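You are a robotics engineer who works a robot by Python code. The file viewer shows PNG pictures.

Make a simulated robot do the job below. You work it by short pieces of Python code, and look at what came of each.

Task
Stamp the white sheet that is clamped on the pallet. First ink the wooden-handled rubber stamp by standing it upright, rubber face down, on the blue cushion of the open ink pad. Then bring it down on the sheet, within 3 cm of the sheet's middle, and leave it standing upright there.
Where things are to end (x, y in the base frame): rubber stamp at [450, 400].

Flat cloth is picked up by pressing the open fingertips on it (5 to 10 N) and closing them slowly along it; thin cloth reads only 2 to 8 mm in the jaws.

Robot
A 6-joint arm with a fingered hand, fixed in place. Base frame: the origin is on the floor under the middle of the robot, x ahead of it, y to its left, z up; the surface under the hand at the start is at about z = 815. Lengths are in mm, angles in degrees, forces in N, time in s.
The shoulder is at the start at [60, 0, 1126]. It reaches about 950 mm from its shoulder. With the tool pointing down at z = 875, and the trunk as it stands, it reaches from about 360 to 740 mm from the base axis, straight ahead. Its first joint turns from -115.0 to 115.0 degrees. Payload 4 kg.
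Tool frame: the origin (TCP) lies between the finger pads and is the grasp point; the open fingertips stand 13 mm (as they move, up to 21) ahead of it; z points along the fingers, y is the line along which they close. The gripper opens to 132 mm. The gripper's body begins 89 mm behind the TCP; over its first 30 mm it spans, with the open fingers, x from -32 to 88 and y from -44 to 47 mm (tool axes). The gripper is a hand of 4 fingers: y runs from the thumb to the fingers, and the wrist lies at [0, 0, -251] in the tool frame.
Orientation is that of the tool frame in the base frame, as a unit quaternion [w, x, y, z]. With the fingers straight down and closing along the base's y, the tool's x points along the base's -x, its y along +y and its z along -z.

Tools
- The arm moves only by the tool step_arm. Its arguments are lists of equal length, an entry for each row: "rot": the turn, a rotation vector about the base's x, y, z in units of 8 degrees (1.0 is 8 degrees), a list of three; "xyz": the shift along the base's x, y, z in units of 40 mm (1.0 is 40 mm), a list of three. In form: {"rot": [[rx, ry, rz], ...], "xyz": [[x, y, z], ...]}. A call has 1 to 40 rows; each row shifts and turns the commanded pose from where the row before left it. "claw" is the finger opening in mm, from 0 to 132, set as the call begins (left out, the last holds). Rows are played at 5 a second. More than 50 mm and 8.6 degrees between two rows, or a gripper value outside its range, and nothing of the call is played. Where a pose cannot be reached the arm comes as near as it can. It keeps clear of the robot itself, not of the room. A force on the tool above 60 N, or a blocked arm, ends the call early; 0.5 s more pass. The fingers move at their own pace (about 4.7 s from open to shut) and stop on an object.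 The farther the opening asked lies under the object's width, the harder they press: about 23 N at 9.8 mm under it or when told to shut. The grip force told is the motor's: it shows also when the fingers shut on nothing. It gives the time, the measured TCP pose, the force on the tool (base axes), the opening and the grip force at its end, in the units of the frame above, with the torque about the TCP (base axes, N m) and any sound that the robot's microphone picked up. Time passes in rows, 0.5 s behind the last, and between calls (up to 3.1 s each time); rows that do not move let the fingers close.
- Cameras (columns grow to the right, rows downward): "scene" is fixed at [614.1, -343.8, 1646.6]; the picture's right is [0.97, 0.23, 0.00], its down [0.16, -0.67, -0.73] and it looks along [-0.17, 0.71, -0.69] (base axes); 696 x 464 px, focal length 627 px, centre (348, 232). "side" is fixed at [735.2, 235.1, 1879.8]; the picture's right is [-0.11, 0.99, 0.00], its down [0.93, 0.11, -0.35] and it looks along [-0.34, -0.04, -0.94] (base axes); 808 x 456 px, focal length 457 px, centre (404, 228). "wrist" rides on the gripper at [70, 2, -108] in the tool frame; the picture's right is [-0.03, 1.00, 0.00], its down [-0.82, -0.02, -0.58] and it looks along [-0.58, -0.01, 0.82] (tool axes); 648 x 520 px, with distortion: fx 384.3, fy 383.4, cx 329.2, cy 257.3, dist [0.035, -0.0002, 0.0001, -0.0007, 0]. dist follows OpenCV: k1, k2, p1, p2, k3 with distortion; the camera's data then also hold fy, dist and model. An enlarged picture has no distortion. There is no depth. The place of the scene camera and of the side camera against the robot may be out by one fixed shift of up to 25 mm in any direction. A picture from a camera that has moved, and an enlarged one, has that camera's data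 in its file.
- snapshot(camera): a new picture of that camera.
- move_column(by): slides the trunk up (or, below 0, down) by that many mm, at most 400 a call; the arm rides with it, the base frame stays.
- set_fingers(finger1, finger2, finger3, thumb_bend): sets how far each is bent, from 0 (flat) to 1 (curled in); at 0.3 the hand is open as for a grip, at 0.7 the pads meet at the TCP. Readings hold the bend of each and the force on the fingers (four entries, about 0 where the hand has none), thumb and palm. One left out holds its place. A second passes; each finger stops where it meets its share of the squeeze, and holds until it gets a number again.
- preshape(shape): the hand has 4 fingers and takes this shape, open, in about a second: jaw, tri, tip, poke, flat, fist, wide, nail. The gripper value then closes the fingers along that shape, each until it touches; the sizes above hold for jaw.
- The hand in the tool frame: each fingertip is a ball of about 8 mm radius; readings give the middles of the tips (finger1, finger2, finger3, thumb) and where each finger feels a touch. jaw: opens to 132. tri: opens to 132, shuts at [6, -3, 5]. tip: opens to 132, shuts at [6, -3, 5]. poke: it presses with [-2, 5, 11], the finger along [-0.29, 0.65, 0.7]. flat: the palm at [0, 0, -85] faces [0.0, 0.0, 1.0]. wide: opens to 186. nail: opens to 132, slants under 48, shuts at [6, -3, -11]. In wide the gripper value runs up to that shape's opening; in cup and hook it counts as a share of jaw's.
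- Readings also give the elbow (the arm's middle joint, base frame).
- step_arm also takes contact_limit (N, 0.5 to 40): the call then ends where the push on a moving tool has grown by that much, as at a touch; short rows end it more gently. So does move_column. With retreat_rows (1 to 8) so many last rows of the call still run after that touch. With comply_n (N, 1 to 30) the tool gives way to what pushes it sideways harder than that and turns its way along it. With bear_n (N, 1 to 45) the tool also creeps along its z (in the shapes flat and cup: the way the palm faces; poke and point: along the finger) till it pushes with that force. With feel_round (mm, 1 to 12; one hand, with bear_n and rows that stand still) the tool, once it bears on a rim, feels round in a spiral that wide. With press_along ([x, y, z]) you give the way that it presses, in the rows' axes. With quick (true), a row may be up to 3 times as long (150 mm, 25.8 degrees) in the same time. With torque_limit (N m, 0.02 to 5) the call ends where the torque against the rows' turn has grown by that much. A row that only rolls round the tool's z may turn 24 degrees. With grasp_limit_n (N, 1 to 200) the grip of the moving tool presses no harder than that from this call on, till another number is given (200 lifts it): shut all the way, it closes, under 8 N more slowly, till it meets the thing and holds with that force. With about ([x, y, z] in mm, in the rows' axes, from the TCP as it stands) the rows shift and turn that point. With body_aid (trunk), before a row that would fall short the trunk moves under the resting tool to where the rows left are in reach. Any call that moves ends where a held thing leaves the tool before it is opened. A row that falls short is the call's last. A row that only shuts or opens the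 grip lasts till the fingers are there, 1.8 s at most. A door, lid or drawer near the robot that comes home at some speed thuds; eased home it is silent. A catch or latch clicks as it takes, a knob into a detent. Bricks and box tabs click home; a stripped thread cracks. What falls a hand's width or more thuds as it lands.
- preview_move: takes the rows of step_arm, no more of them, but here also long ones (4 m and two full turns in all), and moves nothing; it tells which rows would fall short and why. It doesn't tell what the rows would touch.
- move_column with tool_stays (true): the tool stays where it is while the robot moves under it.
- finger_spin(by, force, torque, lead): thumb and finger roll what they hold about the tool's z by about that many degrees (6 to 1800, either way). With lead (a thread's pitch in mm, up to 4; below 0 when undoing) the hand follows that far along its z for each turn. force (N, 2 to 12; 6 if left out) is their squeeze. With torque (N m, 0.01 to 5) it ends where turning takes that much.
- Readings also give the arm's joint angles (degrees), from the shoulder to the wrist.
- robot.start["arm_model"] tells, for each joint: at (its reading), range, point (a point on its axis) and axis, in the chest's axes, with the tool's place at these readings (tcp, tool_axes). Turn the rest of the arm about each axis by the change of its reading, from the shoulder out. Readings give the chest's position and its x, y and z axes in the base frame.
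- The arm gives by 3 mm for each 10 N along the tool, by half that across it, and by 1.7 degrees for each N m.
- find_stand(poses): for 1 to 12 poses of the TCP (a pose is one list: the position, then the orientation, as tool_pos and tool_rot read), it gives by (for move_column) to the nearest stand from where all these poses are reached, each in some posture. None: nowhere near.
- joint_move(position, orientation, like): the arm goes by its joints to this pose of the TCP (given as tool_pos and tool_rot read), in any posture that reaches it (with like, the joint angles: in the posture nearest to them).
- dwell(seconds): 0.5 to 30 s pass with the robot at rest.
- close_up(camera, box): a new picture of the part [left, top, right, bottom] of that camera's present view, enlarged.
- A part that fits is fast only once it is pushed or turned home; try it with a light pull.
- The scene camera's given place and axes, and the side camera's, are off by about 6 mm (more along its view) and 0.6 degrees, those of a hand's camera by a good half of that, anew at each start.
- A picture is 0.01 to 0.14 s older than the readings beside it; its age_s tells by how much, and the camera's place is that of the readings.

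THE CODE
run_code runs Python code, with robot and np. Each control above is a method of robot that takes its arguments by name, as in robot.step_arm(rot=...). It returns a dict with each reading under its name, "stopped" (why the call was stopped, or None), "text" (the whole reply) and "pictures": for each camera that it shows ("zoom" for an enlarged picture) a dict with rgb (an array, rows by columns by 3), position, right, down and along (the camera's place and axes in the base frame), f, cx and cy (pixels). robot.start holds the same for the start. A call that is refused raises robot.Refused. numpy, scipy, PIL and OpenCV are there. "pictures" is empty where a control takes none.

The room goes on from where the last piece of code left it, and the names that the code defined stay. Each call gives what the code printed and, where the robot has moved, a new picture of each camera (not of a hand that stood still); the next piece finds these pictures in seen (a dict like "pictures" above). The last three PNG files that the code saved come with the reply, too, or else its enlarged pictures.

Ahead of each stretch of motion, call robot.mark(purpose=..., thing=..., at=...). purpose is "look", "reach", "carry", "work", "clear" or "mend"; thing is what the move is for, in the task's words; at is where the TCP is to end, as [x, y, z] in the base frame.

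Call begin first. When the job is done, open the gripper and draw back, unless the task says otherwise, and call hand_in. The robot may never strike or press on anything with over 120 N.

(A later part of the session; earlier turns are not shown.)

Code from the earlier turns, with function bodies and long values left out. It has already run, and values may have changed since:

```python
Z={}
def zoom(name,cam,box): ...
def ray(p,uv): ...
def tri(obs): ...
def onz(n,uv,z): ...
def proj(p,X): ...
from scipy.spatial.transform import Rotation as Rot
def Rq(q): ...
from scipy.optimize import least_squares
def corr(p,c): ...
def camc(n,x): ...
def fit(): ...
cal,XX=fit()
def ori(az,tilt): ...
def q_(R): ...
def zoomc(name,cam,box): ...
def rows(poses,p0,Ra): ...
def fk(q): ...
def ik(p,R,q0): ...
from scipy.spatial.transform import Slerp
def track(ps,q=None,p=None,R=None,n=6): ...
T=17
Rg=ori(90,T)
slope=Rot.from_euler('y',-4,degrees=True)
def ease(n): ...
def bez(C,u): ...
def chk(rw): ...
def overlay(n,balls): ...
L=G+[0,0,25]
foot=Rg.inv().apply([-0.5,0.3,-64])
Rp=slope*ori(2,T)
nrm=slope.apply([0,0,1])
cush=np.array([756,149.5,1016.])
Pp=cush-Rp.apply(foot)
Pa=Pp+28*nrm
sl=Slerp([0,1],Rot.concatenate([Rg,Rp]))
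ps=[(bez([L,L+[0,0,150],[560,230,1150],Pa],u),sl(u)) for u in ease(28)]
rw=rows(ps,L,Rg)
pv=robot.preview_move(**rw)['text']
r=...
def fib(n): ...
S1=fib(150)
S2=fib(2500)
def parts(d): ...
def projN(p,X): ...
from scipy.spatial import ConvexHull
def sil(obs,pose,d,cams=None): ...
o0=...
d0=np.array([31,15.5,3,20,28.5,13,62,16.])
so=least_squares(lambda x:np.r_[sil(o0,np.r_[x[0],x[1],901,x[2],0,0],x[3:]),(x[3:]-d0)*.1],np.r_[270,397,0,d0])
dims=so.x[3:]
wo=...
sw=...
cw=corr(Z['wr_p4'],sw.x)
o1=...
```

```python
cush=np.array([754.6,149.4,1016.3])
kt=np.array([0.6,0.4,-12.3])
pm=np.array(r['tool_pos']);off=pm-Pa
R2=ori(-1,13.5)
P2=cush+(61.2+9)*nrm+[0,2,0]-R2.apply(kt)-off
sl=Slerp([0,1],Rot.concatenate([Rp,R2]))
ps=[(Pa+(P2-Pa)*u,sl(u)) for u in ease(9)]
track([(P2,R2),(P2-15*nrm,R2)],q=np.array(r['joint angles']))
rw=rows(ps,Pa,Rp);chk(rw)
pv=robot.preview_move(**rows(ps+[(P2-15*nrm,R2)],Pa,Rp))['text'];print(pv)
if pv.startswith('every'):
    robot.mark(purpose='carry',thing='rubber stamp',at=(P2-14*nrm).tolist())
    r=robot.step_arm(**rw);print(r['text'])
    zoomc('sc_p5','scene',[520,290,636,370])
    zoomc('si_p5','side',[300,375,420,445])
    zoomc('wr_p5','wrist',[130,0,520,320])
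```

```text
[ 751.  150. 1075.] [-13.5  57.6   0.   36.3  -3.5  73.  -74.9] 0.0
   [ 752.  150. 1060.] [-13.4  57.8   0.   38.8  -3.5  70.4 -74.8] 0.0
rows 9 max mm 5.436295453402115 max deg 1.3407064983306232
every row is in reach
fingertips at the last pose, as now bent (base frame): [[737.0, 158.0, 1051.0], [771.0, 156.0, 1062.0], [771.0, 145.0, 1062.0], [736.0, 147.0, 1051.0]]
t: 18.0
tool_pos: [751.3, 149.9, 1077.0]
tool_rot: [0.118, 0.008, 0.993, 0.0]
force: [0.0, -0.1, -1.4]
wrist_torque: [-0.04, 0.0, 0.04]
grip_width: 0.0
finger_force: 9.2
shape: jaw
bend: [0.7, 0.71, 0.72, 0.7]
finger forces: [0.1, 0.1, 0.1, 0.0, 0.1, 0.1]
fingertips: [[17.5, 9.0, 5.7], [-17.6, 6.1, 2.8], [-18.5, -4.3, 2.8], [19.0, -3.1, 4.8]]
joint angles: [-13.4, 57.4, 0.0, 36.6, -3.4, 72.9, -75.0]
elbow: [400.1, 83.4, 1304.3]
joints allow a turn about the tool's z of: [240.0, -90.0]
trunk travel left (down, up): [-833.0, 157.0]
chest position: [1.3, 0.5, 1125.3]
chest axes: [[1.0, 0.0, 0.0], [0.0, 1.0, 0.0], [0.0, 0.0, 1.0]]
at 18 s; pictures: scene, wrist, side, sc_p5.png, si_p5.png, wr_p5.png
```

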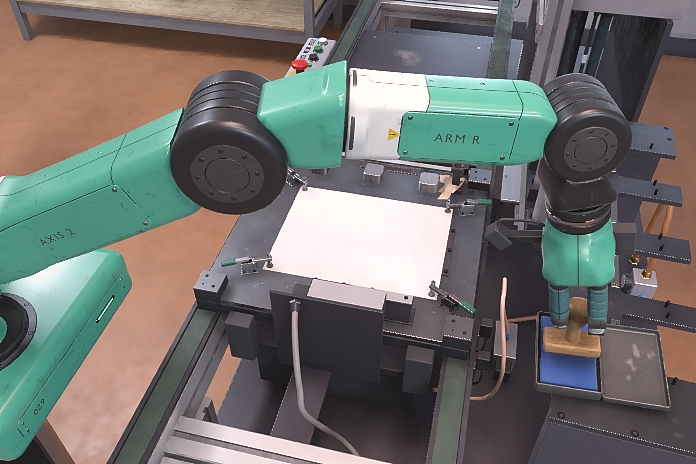

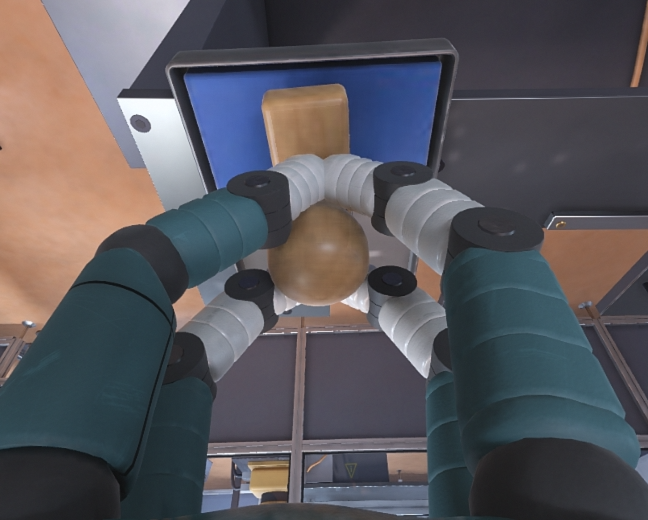

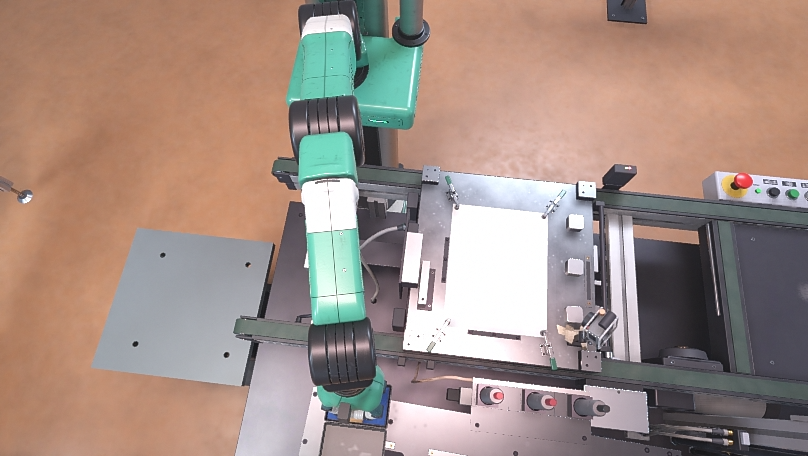

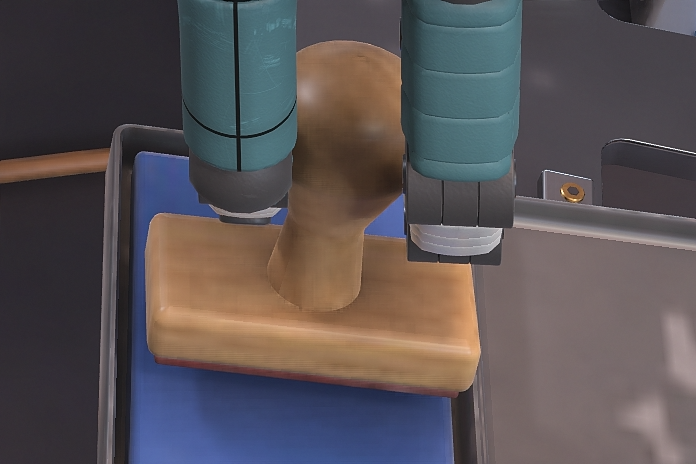

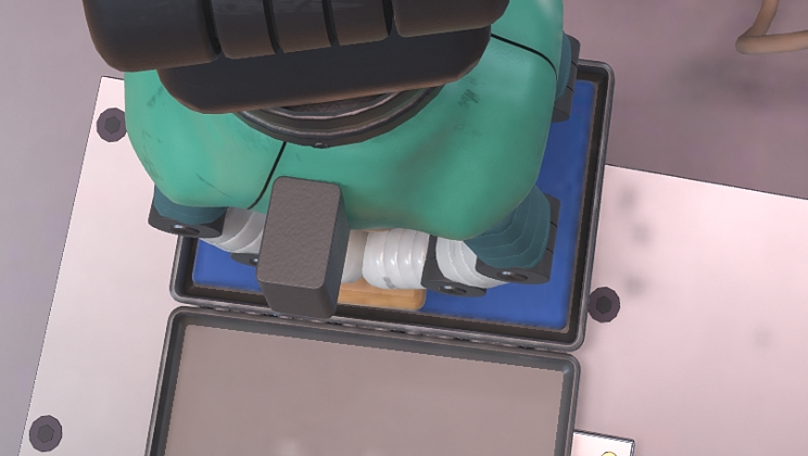

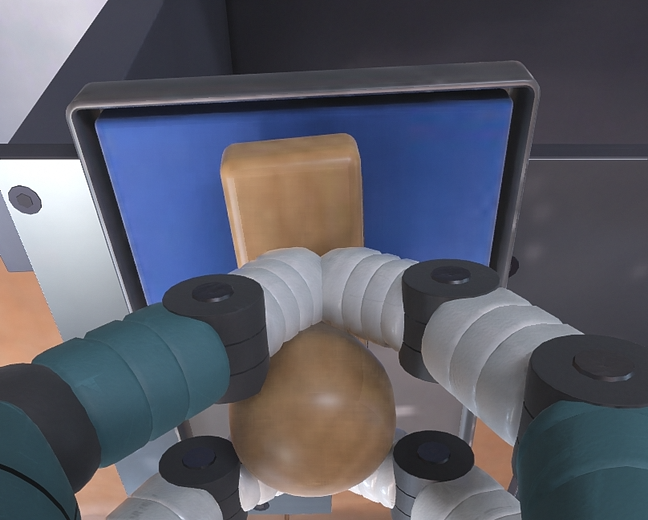

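```python
wo=[((25,199),XX['screw']),((95,117),XX['a']),((513,98),XX['b'])]
print([proj(Z['wr_p5'],X)-uv for uv,X in wo])
cw=corr(Z['wr_p5'],sw.x);print([proj(cw,X)-uv for uv,X in wo])
o2={'sc_p5':dict(b=[(145,255),(147,330),(165,213),(260,224),(390,238),(170,358),(300,375),(440,391),(476,370),(480,345),(472,275)],r=[(156,362),(300,379),(455,397)],k=[(345,40),(298,58),(395,56),(400,192)]),
'wr_p5':dict(b=[(232,143),(285,138),(343,133),(359,152),(363,230),(221,168),(235,250)],k=[(230,410),(396,415),(312,496),(255,473),(370,472)]),
'si_p5':dict(b=[(345,305),(380,308),(412,310),(425,297)])}
o2['sc_p5']['k']=o2['sc_p5']['k'][:3]
for oo in(o2,{k:v for k,v in o2.items() if k!='wr_p5'}):
    s1=least_squares(lambda x:sil(oo,x,dims,{'wr_p5':cw}),[755,150,1027,2,-4,0]);print(s1.x,np.abs(s1.fun).max())
    Rs=Rot.from_euler('zyx',s1.x[3:],degrees=True);kn=s1.x[:3]+Rs.apply([0,0,dims[6]])
    print('axis',Rs.apply([0,0,100]),'knob',kn,'in tool',Rq(r['tool_rot']).inv().apply(kn-r['tool_pos']))
    print((Rs.apply(parts(dims)['r'])+s1.x[:3])[::2])
```

```text
[array([2.6, 0.4]), array([3.4, 2.5]), array([4. , 1.6])]
[array([-5.9, -0.7]), array([-6. ,  0.3]), array([-2.5, -1.1])]
[ 755.1  147.3 1024.8    0.7   -4.6   -4. ] 0.7281357253433189
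axis [-8.   7.  99.4] knob [ 750.2  151.6 1085.7] in tool [-1.   1.6 -8.8]
[[ 726.1  134.8 1023.4]
 [ 725.8  158.7 1021.7]
 [ 784.4  135.8 1028. ]
 [ 784.1  159.7 1026.3]]
[ 754.7  146.6 1025.4    1.4   -4.5   -4. ] 0.4521490624638374
axis [-7.9  7.  99.4] knob [ 749.9  150.9 1086.3] in tool [-0.8  1.  -9.4]
[[ 725.9  133.9 1024. ]
 [ 725.3  157.7 1022.3]
 [ 784.2  135.6 1028.5]
 [ 783.6  159.4 1026.8]]
at 18 s; pictures: none, as the robot has not moved
```

```python
P3=P2+[0,-1,-15]
robot.mark(purpose='work',thing='rubber stamp on the blue cushion of the ink pad',at=P3.tolist())
r=robot.step_arm(contact_limit=4,**rows([(P2+(P3-P2)*u,R2) for u in ease(6)],P2,R2));print(r['text'])
zoomc('sc_p6','scene',[520,295,636,375])
zoomc('si_p6','side',[300,375,420,445])
zoomc('wr_p6','wrist',[130,0,520,320])
```

```text
t: 19.8
tool_pos: [751.7, 149.2, 1060.9]
tool_rot: [0.118, 0.008, 0.993, 0.0]
force: [-0.6, -0.2, 0.3]
wrist_torque: [-0.03, -0.02, 0.02]
grip_width: 0.0
finger_force: 15.8
shape: jaw
bend: [0.7, 0.71, 0.72, 0.7]
finger forces: [0.1, 0.1, 0.1, 0.1, 0.0, 0.0]
fingertips: [[17.5, 9.0, 5.7], [-17.6, 6.1, 2.8], [-18.5, -4.3, 2.8], [19.6, -2.9, 4.4]]
joint angles: [-13.3, 57.3, 0.0, 39.7, -3.4, 69.7, -74.9]
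elbow: [400.4, 79.0, 1306.2]
joints allow a turn about the tool's z of: [240.0, -90.0]
trunk travel left (down, up): [-833.0, 157.0]
chest position: [1.3, 0.5, 1125.3]
chest axes: [[1.0, 0.0, 0.0], [0.0, 1.0, 0.0], [0.0, 0.0, 1.0]]
at 20 s; pictures: scene, wrist, side, sc_p6.png, si_p6.png, wr_p6.png
```

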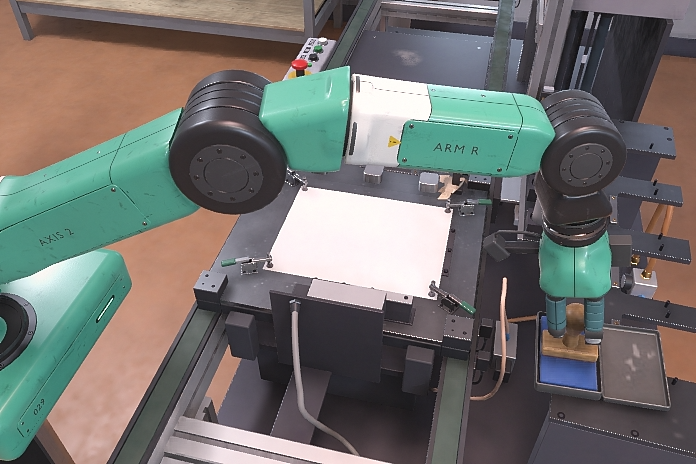

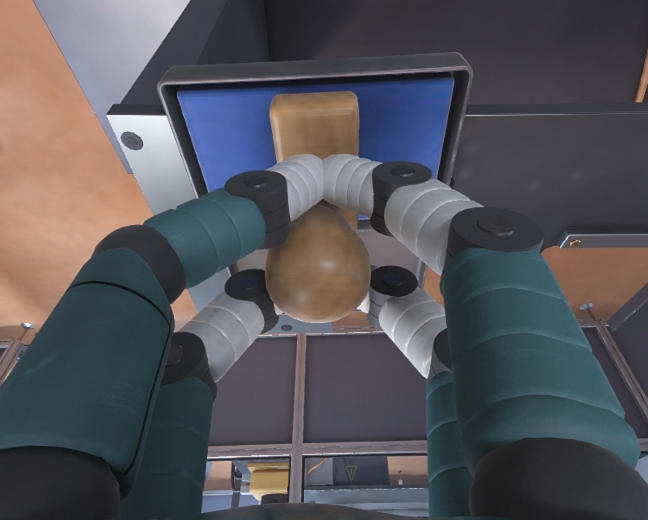

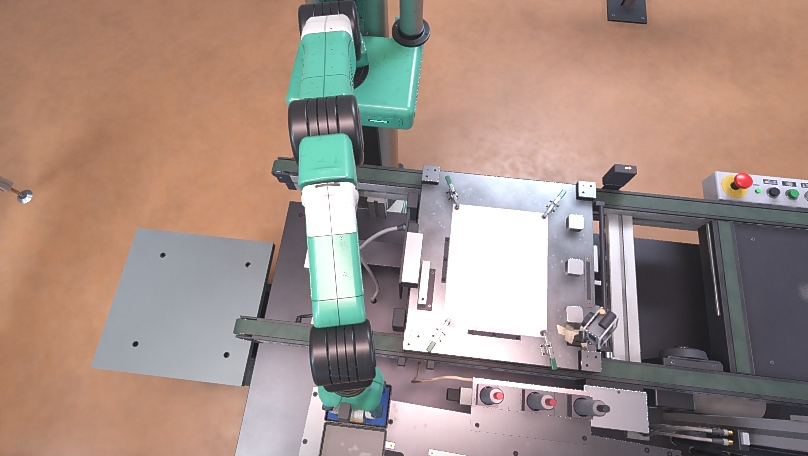

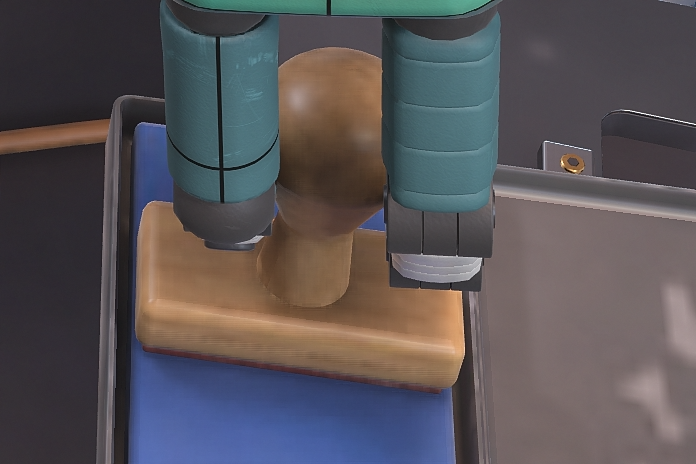

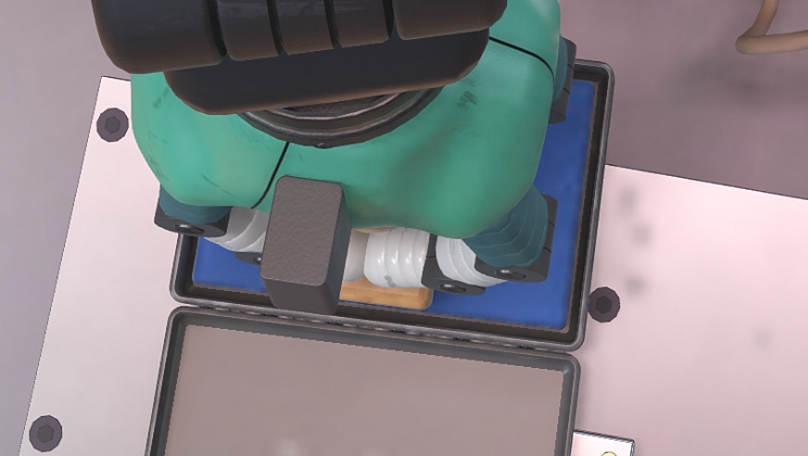

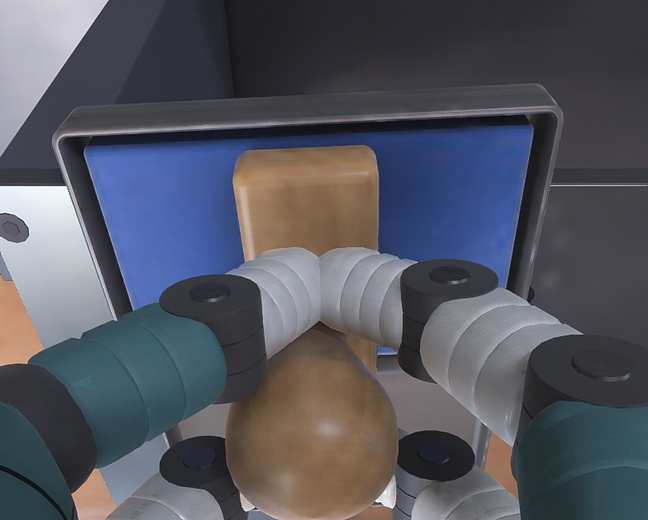

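```python
robot.mark(purpose='work',thing='rubber stamp on the blue cushion of the ink pad',at=P3.tolist())
r=robot.step_arm(claw=24,xyz=[[0,0,0]]*7,rot=[[0,0,0]]*7);print(r['text'])
zoomc('sc_p7','scene',[520,295,636,375])
zoomc('wr_p7','wrist',[120,10,530,340])
o3={'sc_p6':dict(b=[(137,245),(135,320),(155,201),(370,230),(160,347),(300,369),(430,388),(461,368),(465,340),(461,295)],r=[(144,351),(290,372),(439,393)],k=[(330,47),(283,63),(380,60)]),
'si_p6':dict(b=[(345,301),(385,306),(420,309),(433,297)])}
s1=least_squares(lambda x:sil(o3,x,dims),[755,150,1017,2,-4,0]);print(s1.x,np.abs(s1.fun).max())
```

```text
t: 21.9
tool_pos: [751.6, 149.2, 1060.9]
tool_rot: [0.118, 0.008, 0.993, 0.0]
force: [0.5, -0.9, -0.4]
mean force: [-0.13, 0.05, -0.06]
wrist_torque: [-0.01, -0.01, 0.0]
grip_width: 25.2
finger_force: 0.1
shape: jaw
bend: [0.62, 0.63, 0.63, 0.62]
finger forces: [0.0, 0.0, 0.1, 0.0, 0.1, 0.1]
fingertips: [[17.5, 20.9, 4.9], [-18.2, 19.3, 4.9], [-18.3, -19.9, 5.4], [18.4, -20.4, 4.6]]
joint angles: [-13.3, 57.3, 0.0, 39.7, -3.4, 69.8, -74.9]
elbow: [400.4, 79.0, 1306.2]
joints allow a turn about the tool's z of: [240.0, -90.0]
trunk travel left (down, up): [-833.0, 157.0]
chest position: [1.3, 0.5, 1125.3]
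chest axes: [[1.0, 0.0, 0.0], [0.0, 1.0, 0.0], [0.0, 0.0, 1.0]]
[ 754.6  149.  1015.8   -0.3   -4.6   -1.1] 0.5953378444705303
at 22 s; pictures: scene, wrist, side, sc_p7.png, wr_p7.png
```

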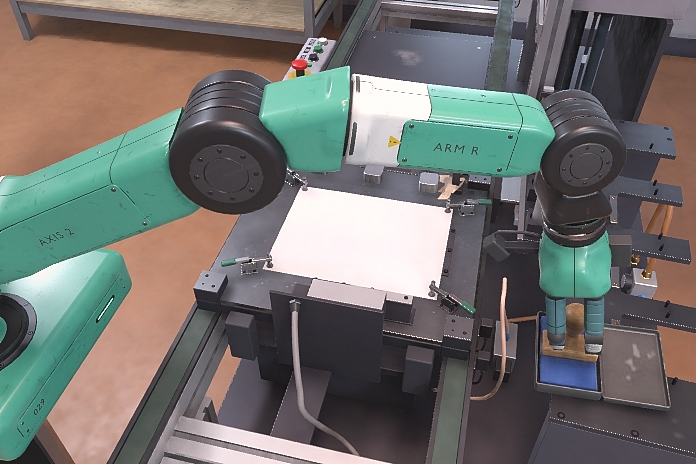

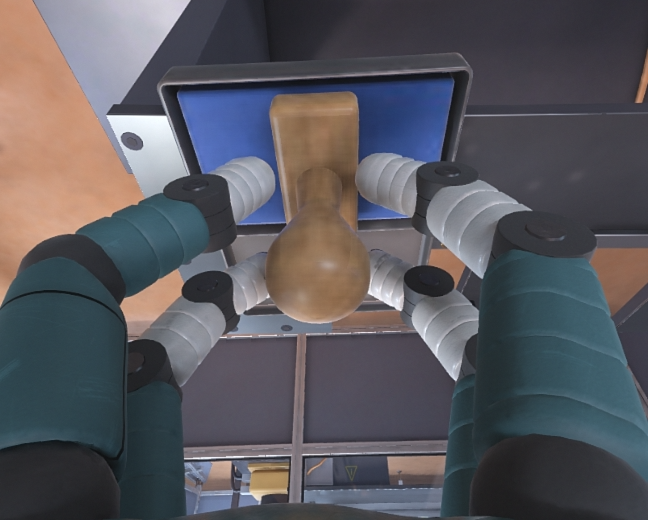

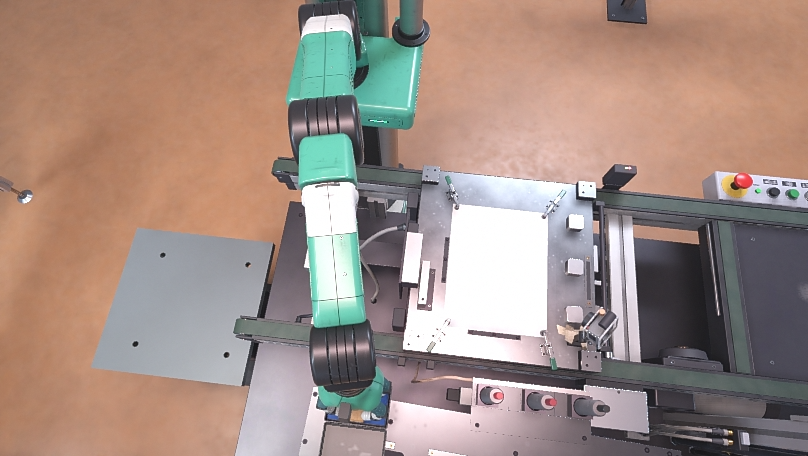

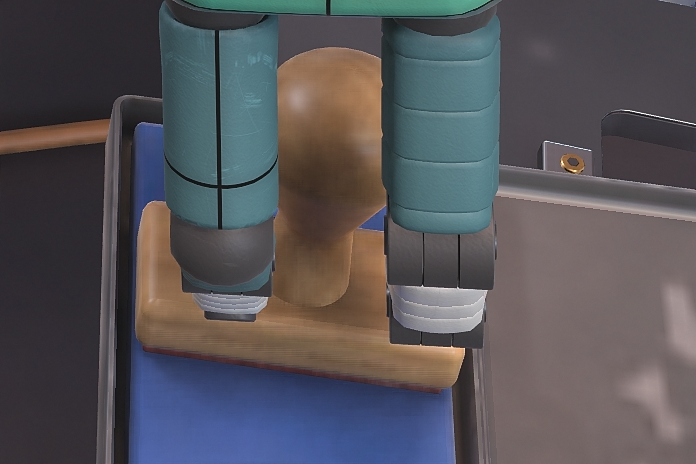

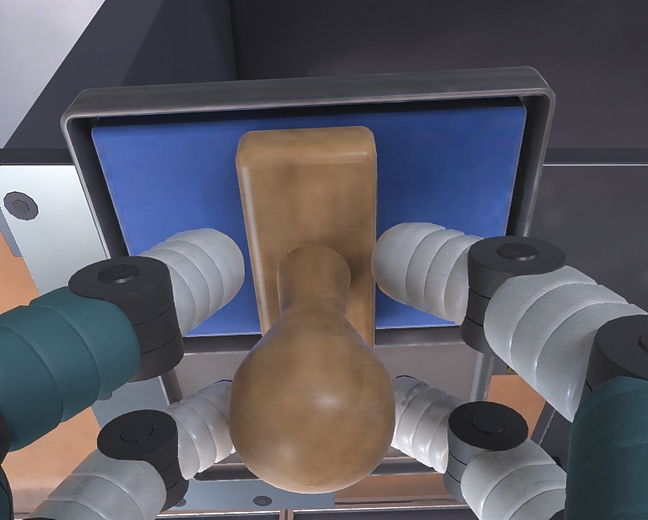

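```python
print('hose',tri([('sc_p3',(141,55)),('si_pad',(628,103))]))
R4=ori(-1,0)
L2=P3+20*nrm;P4=np.array([449.5,399.5,966.])
curve=np.array([P3+(L2-P3)*u for u in np.linspace(0,1,21)[:-1]]+[bez([L2,L2+22*nrm,[640,240,1115],[449.5,399.5,1110],P4],u) for u in np.linspace(0,1,400)])
sA=np.r_[0,np.cumsum(np.linalg.norm(np.diff(curve,axis=0),axis=1))]
sl=Slerp([0,1],Rot.concatenate([R2,R4]))
uu=np.linspace(0,1,35)[1:];ss=(10*uu**3-15*uu**4+6*uu**5)*.6+ease(34)*.4
def sm(v): v=np.clip(v,0,1);return v*v*(3-2*v)
ps=[(np.array([np.interp(v*sA[-1],sA,curve[:,i]) for i in range(3)]),sl(sm((v-.1)/.8))) for v in ss]
print(np.array([p for p,_ in ps])[::2])
rw=rows(ps,P3,R2);chk(rw)
pv=robot.preview_move(**rw)['text'];print(pv)
if pv.startswith('every'):
    robot.mark(purpose='reach',thing='rubber stamp',at=P3.tolist())
    r=robot.step_arm(claw=0,xyz=[[0,0,0]],rot=[[0,0,0]]);print(r['text'])
    if r['grip_width']<3 and r['stopped'] is None:
        robot.mark(purpose='carry',thing='rubber stamp',at=[450,400,950])
        r=robot.step_arm(**rw);print(r['text'])
        zoomc('sc_q','scene',[300,180,420,260])
        zoomc('si_q','side',[440,230,564,300])
        zoomc('wr_q','wrist',[130,0,520,320])
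```

```text
hose (array([ 691.6,  240.6, 1021.2]), array([17.9, 17.9]))
[[ 750.9  149.1 1060.6]
 [ 750.5  149.1 1066. ]
 [ 749.7  149.1 1078.5]
 [ 738.   158.3 1090.5]
 [ 716.6  176.  1096.6]
 [ 689.2  198.8 1100.2]
 [ 657.2  225.6 1101.4]
 [ 621.9  255.1 1099.7]
 [ 585.2  285.8 1094.6]
 [ 549.   316.2 1085.4]
 [ 515.5  344.2 1071.2]
 [ 487.2  368.  1051.8]
 [ 466.7  385.1 1028.1]
 [ 455.2  394.7 1004. ]
 [ 450.7  398.5  984.3]
 [ 449.6  399.4  971.9]
 [ 449.5  399.5  966.6]]
rows 34 max mm 24.22607824720549 max deg 1.2749442232618875
every row is in reach
fingertips at the last pose, as now bent (base frame): [[433.0, 421.0, 962.0], [469.0, 419.0, 962.0], [469.0, 379.0, 962.0], [433.0, 380.0, 962.0]]
t: 23.5
tool_pos: [751.6, 149.2, 1060.9]
tool_rot: [0.118, 0.008, 0.993, 0.0]
force: [-0.3, 0.0, -0.1]
mean force: [0.05, -0.27, -0.06]
wrist_torque: [0.02, 0.03, -0.03]
grip_width: 0.0
finger_force: 2.9
shape: jaw
bend: [0.7, 0.71, 0.71, 0.7]
finger forces: [0.0, 0.0, 0.0, 0.0, 0.0, 0.1]
fingertips: [[18.5, 6.4, 5.9], [-17.0, 7.1, 4.2], [-18.9, -7.1, 4.6], [17.9, -6.1, 4.9]]
joint angles: [-13.3, 57.3, 0.0, 39.7, -3.4, 69.8, -74.9]
elbow: [400.4, 79.0, 1306.2]
joints allow a turn about the tool's z of: [240.0, -90.0]
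trunk travel left (down, up): [-833.0, 157.0]
chest position: [1.3, 0.5, 1125.3]
chest axes: [[1.0, 0.0, 0.0], [0.0, 1.0, 0.0], [0.0, 0.0, 1.0]]
t: 30.6
tool_pos: [449.8, 399.2, 965.5]
tool_rot: [-0.001, 0.009, 1.0, 0.0]
force: [0.6, -0.1, -0.9]
wrist_torque: [-0.02, 0.01, 0.0]
grip_width: 0.0
finger_force: 15.9
shape: jaw
bend: [0.71, 0.71, 0.72, 0.7]
finger forces: [0.1, 0.0, 0.1, 0.0, 0.0, 0.0]
fingertips: [[18.7, 5.8, 4.4], [-17.7, 5.5, 4.2], [-17.1, -5.3, 4.3], [17.9, -3.9, 4.6]]
joint angles: [-45.7, 44.7, 0.0, 83.9, 0.1, 51.4, -43.3]
elbow: [271.7, 215.9, 1374.6]
joints allow a turn about the tool's z of: [210.0, -130.0]
trunk travel left (down, up): [-833.0, 157.0]
chest position: [1.3, 0.6, 1125.3]
chest axes: [[1.0, 0.0, 0.0], [0.0, 1.0, -0.0001], [0.0, 0.0001, 1.0]]
at 31 s; pictures: scene, wrist, side, sc_q.png, si_q.png, wr_q.png
```

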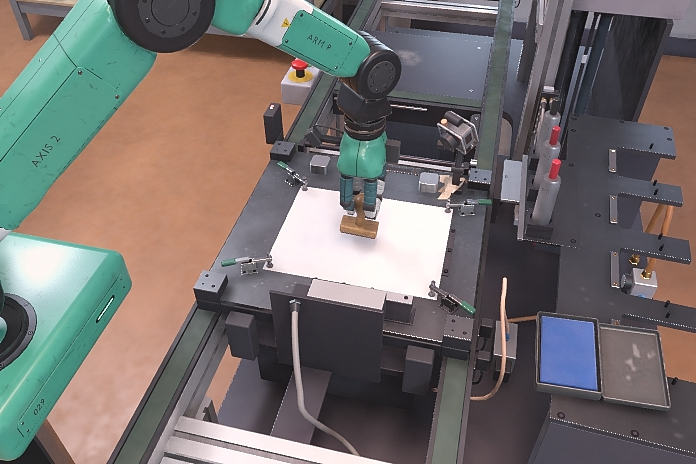

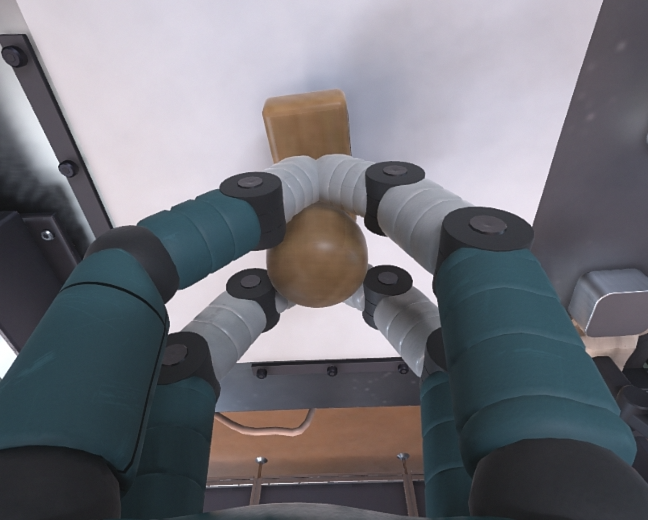

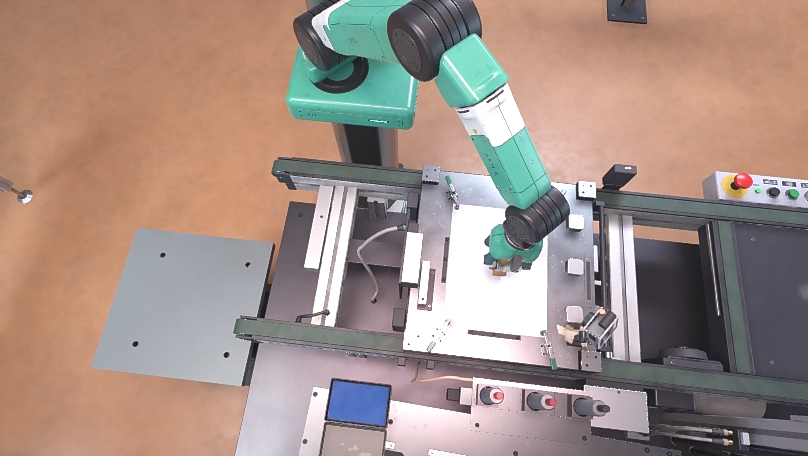

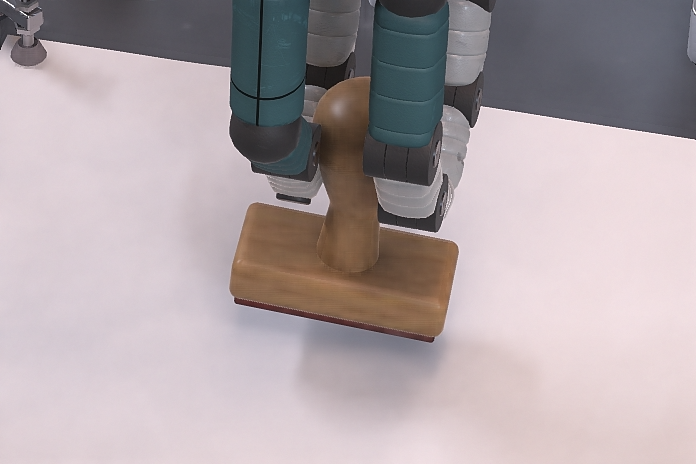

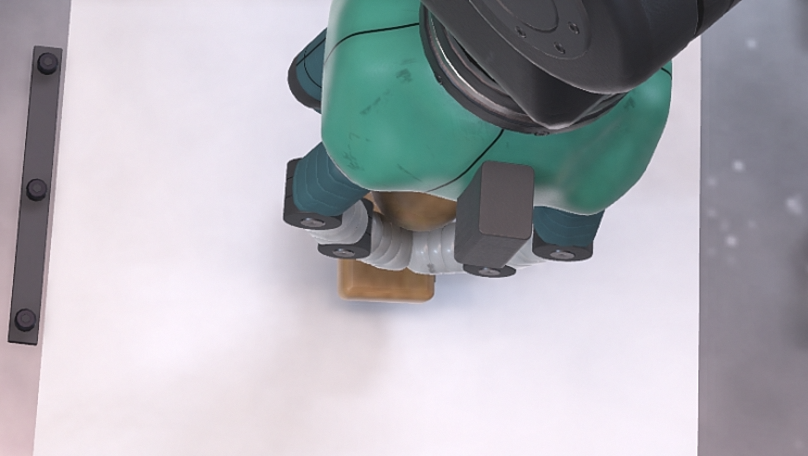

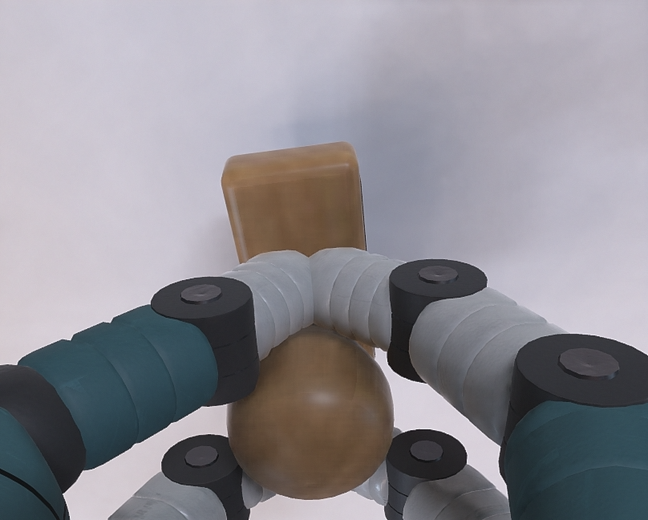

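```python
o4={'sc_q':dict(b=[(231,270),(230,290),(243,225),(258,202),(300,210),(410,233),(450,239),(459,255),(447,315),(430,336),(330,318),(240,299)],r=[(235,304),(330,322),(432,342)],k=[(355,76),(325,90),(313,115)]),
'wr_q':dict(b=[(235,154),(290,148),(343,142),(358,165),(364,230),(222,180),(237,250)],k=[(227,412),(394,415),(311,499),(253,475),(369,474)]),
'si_q':dict(b=[(339,280),(350,298),(385,301),(422,303),(434,288)],k=[(415,231),(385,218),(445,222)])}
for oo in(o4,{k:v for k,v in o4.items() if k!='wr_q'}):
    s1=least_squares(lambda x:sil(oo,x,dims),[450,400,915,0,0,0]);print(s1.x,np.abs(s1.fun).max())
    Rs=Rot.from_euler('zyx',s1.x[3:],degrees=True);kn=s1.x[:3]+Rs.apply([0,0,dims[6]])
    print('axis',Rs.apply([0,0,100]),'knob',kn)
    print((Rs.apply(parts(dims)['r'])+s1.x[:3])[::2])
```

```text
[443.3 395.7 917.6   3.9   5.9  -2.2] 1.1479594641211328
axis [10.2  3.8 99.4] knob [449.6 398.  978.5]
[[415.1 381.9 921. ]
 [413.5 405.7 920.3]
 [473.2 385.7 914.9]
 [471.5 409.5 914.2]]
[442.7 396.  917.1   4.3   6.2  -1.9] 0.8254299178980884
axis [10.8  3.2 99.4] knob [449.3 398.  978. ]
[[414.6 382.  920.7]
 [412.8 405.8 920.1]
 [472.6 386.2 914.2]
 [470.8 410.  913.6]]
at 31 s; pictures: none, as the robot has not moved
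```

```python
d=[[.6,.4,-1.5],[2.5,1.5,-5],[4.5,2.6,-9],[5.5,3,-12],[4,2.6,-14.5],[1.5,1.8,-16.5],[-.3,1,-19],[-.8,.8,-23],[-.8,.8,-27],[-.8,.8,-30]]+[[-.8,.8,-z] for z in np.arange(31.5,40,1.0)]
robot.mark(purpose='work',thing='rubber stamp on the white sheet',at=[449,400,930])
r=robot.step_arm(contact_limit=5,**rows([(P4+x,R4) for x in d],P4,R4));print(r['text'])
zoomc('sc_q2','scene',[300,185,420,265])
zoomc('wr_q2','wrist',[110,30,540,400])
```

```text
t: 35.1
tool_pos: [450.2, 401.1, 931.3]
tool_rot: [-0.001, 0.009, 1.0, 0.0]
force: [0.4, -0.8, 3.8]
wrist_torque: [-0.01, 0.1, -0.05]
grip_width: 0.0
finger_force: 15.8
shape: jaw
bend: [0.71, 0.71, 0.72, 0.7]
finger forces: [0.0, 0.0, 0.1, 0.1, 0.0, 0.0]
fingertips: [[18.5, 5.3, 5.0], [-17.7, 5.5, 4.2], [-17.1, -5.3, 4.3], [19.0, -4.1, 5.6]]
joint angles: [-45.7, 47.8, 0.0, 85.0, 0.2, 47.3, -43.4]
elbow: [277.0, 228.5, 1357.3]
joints allow a turn about the tool's z of: [210.0, -130.0]
trunk travel left (down, up): [-833.0, 157.0]
chest position: [1.1, 0.3, 1125.3]
chest axes: [[1.0, 0.0, 0.0002], [0.0, 1.0, 0.0002], [-0.0002, -0.0002, 1.0]]
stopped in row 19: the force on the tool changed by as much as was asked; the commanded pose now lies on the row's line, as far along as the tool got
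at 35 s; pictures: scene, wrist, side, sc_q2.png, wr_q2.png
```

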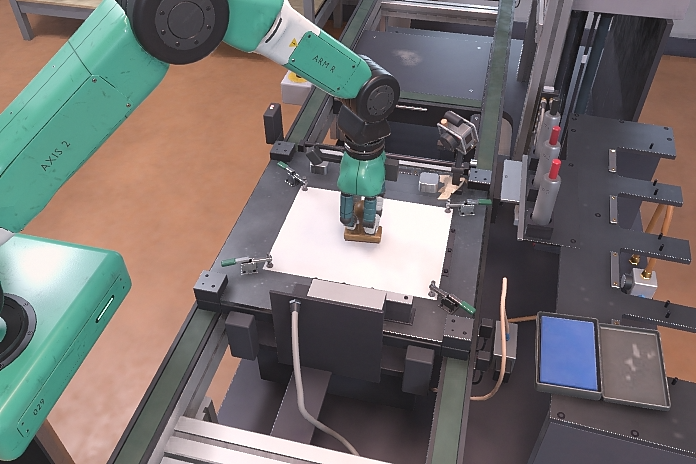

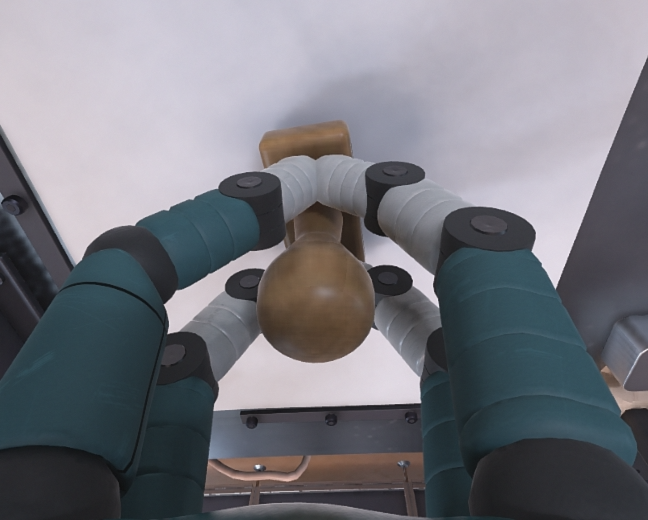

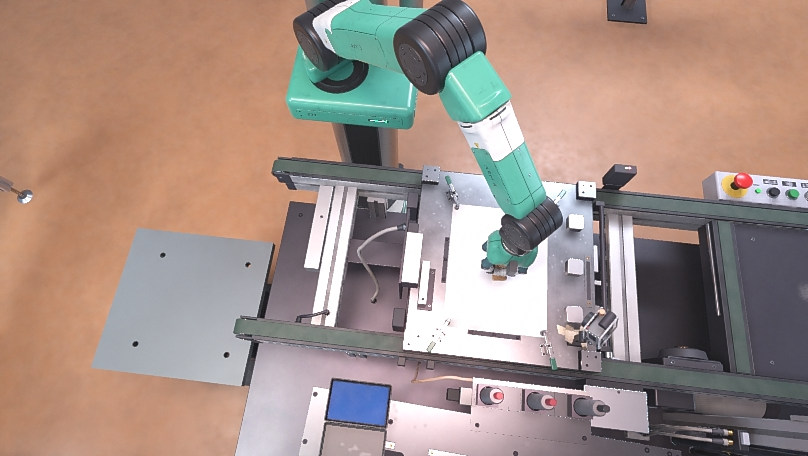

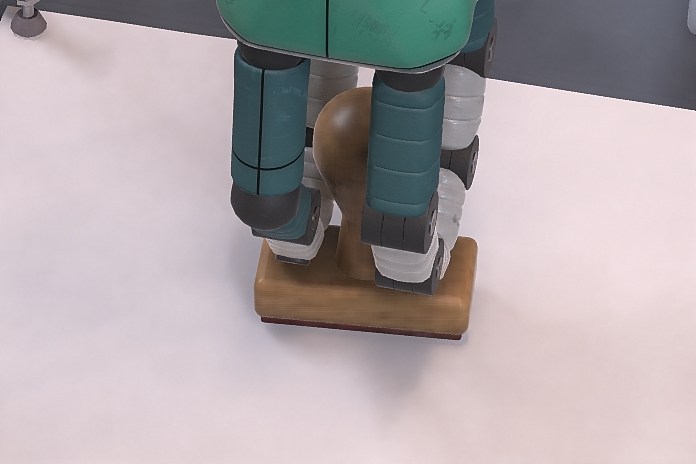

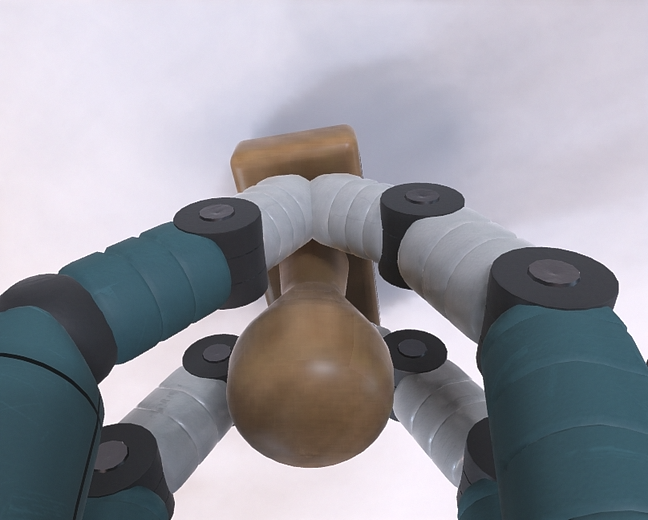

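```python
robot.mark(purpose='clear',thing='rubber stamp',at=[450,401,1090])
o=np.zeros(3)
r=robot.step_arm(claw=60,**rows([([0,0,z],R4) for z in(2,4,5,6,7,8,9,10,11)],o,R4));print(r['grip_width'],r['force'],r['stopped'])
if r['grip_width']>42:
    r=robot.step_arm(**rows([([0,0,148*u],R4) for u in ease(10)],o,R4));print(r['text'])
zoomc('sc_f','scene',[300,190,420,270])
zoomc('wr_f','wrist',[130,0,520,320])
zoomc('sc_padf','scene',[510,290,690,420])
```

```text
59.2 [0.8, 0.0, -0.5] None
t: 39.8
tool_pos: [450.4, 400.2, 1088.1]
tool_rot: [-0.001, 0.009, 1.0, 0.0]
force: [-0.2, 0.6, -0.2]
wrist_torque: [-0.01, 0.02, 0.03]
grip_width: 59.2
finger_force: 0.1
shape: jaw
bend: [0.52, 0.52, 0.52, 0.52]
finger forces: [0.0, 0.0, 0.0, 0.0, 0.0, 0.0]
fingertips: [[18.7, 38.5, 5.7], [-17.9, 37.9, 4.6], [-18.1, -38.1, 7.1], [19.6, -37.5, 5.1]]
joint angles: [-45.8, 37.2, 0.0, 74.0, 0.0, 68.9, -43.2]
elbow: [243.2, 190.1, 1413.0]
joints allow a turn about the tool's z of: [210.0, -130.0]
trunk travel left (down, up): [-833.0, 157.0]
chest position: [1.3, 0.5, 1125.3]
chest axes: [[1.0, 0.0, 0.0], [0.0, 1.0, 0.0], [0.0, 0.0, 1.0]]
at 40 s; pictures: scene, wrist, side, sc_f.png, wr_f.png, sc_padf.png
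```

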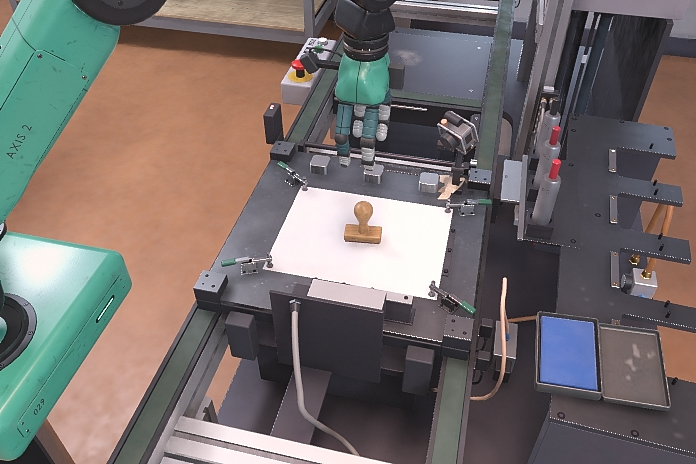

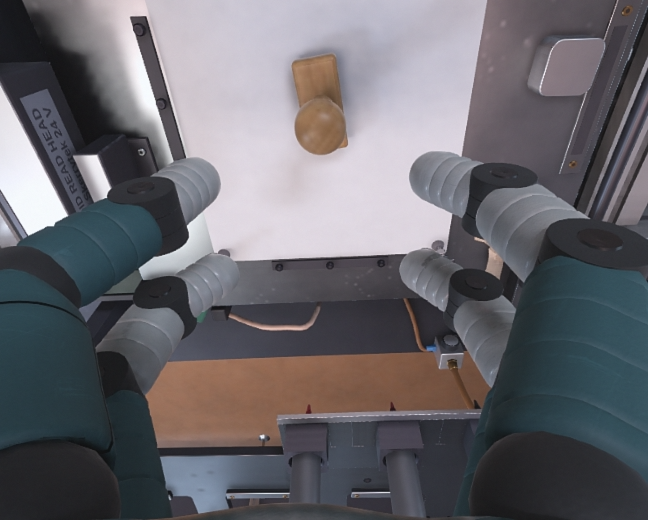

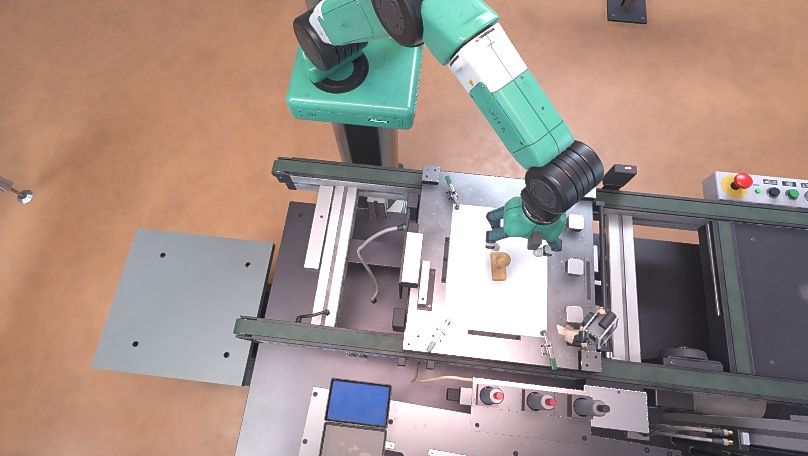

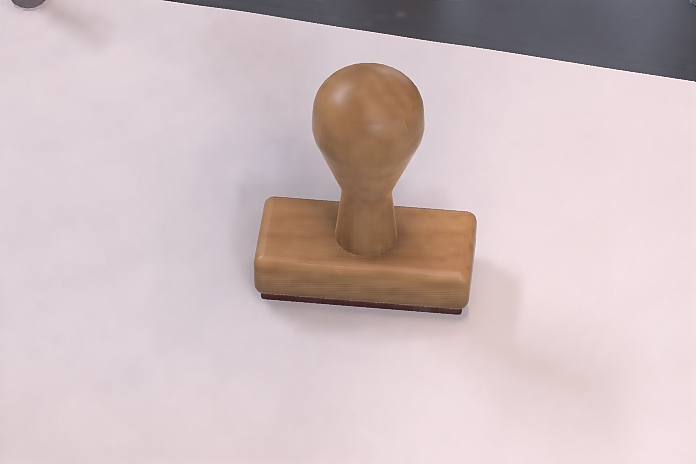

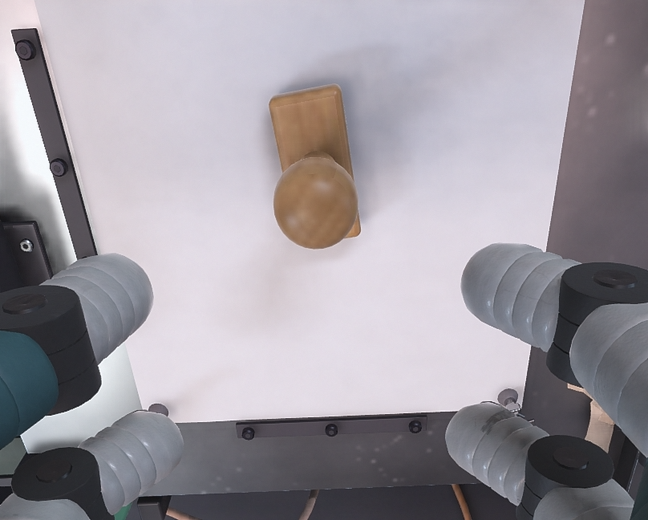

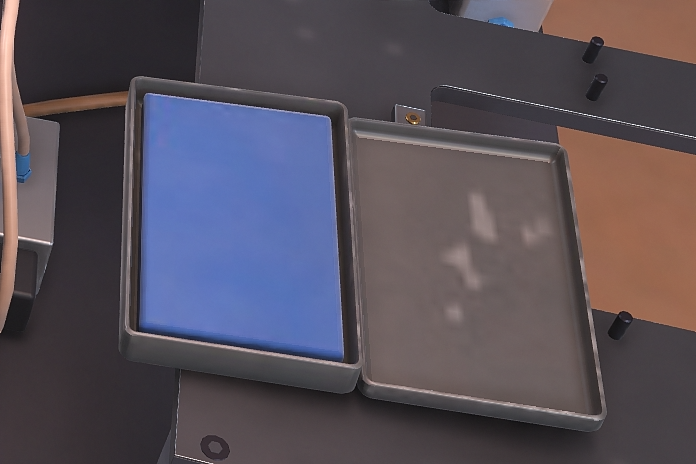

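```python
kf,e=tri([('sc_f',(368,118)),('wr_f',(315.5,204))]);print(kf,e,np.linalg.norm(kf[:2]-[450,400]))
```

```text
[450.8 397.5 963.4] [0.9 0.9] 2.5887994163401182
at 40 s; pictures: none, as the robot has not moved
```

Request:
hand_in()

```text
Handed in.
```

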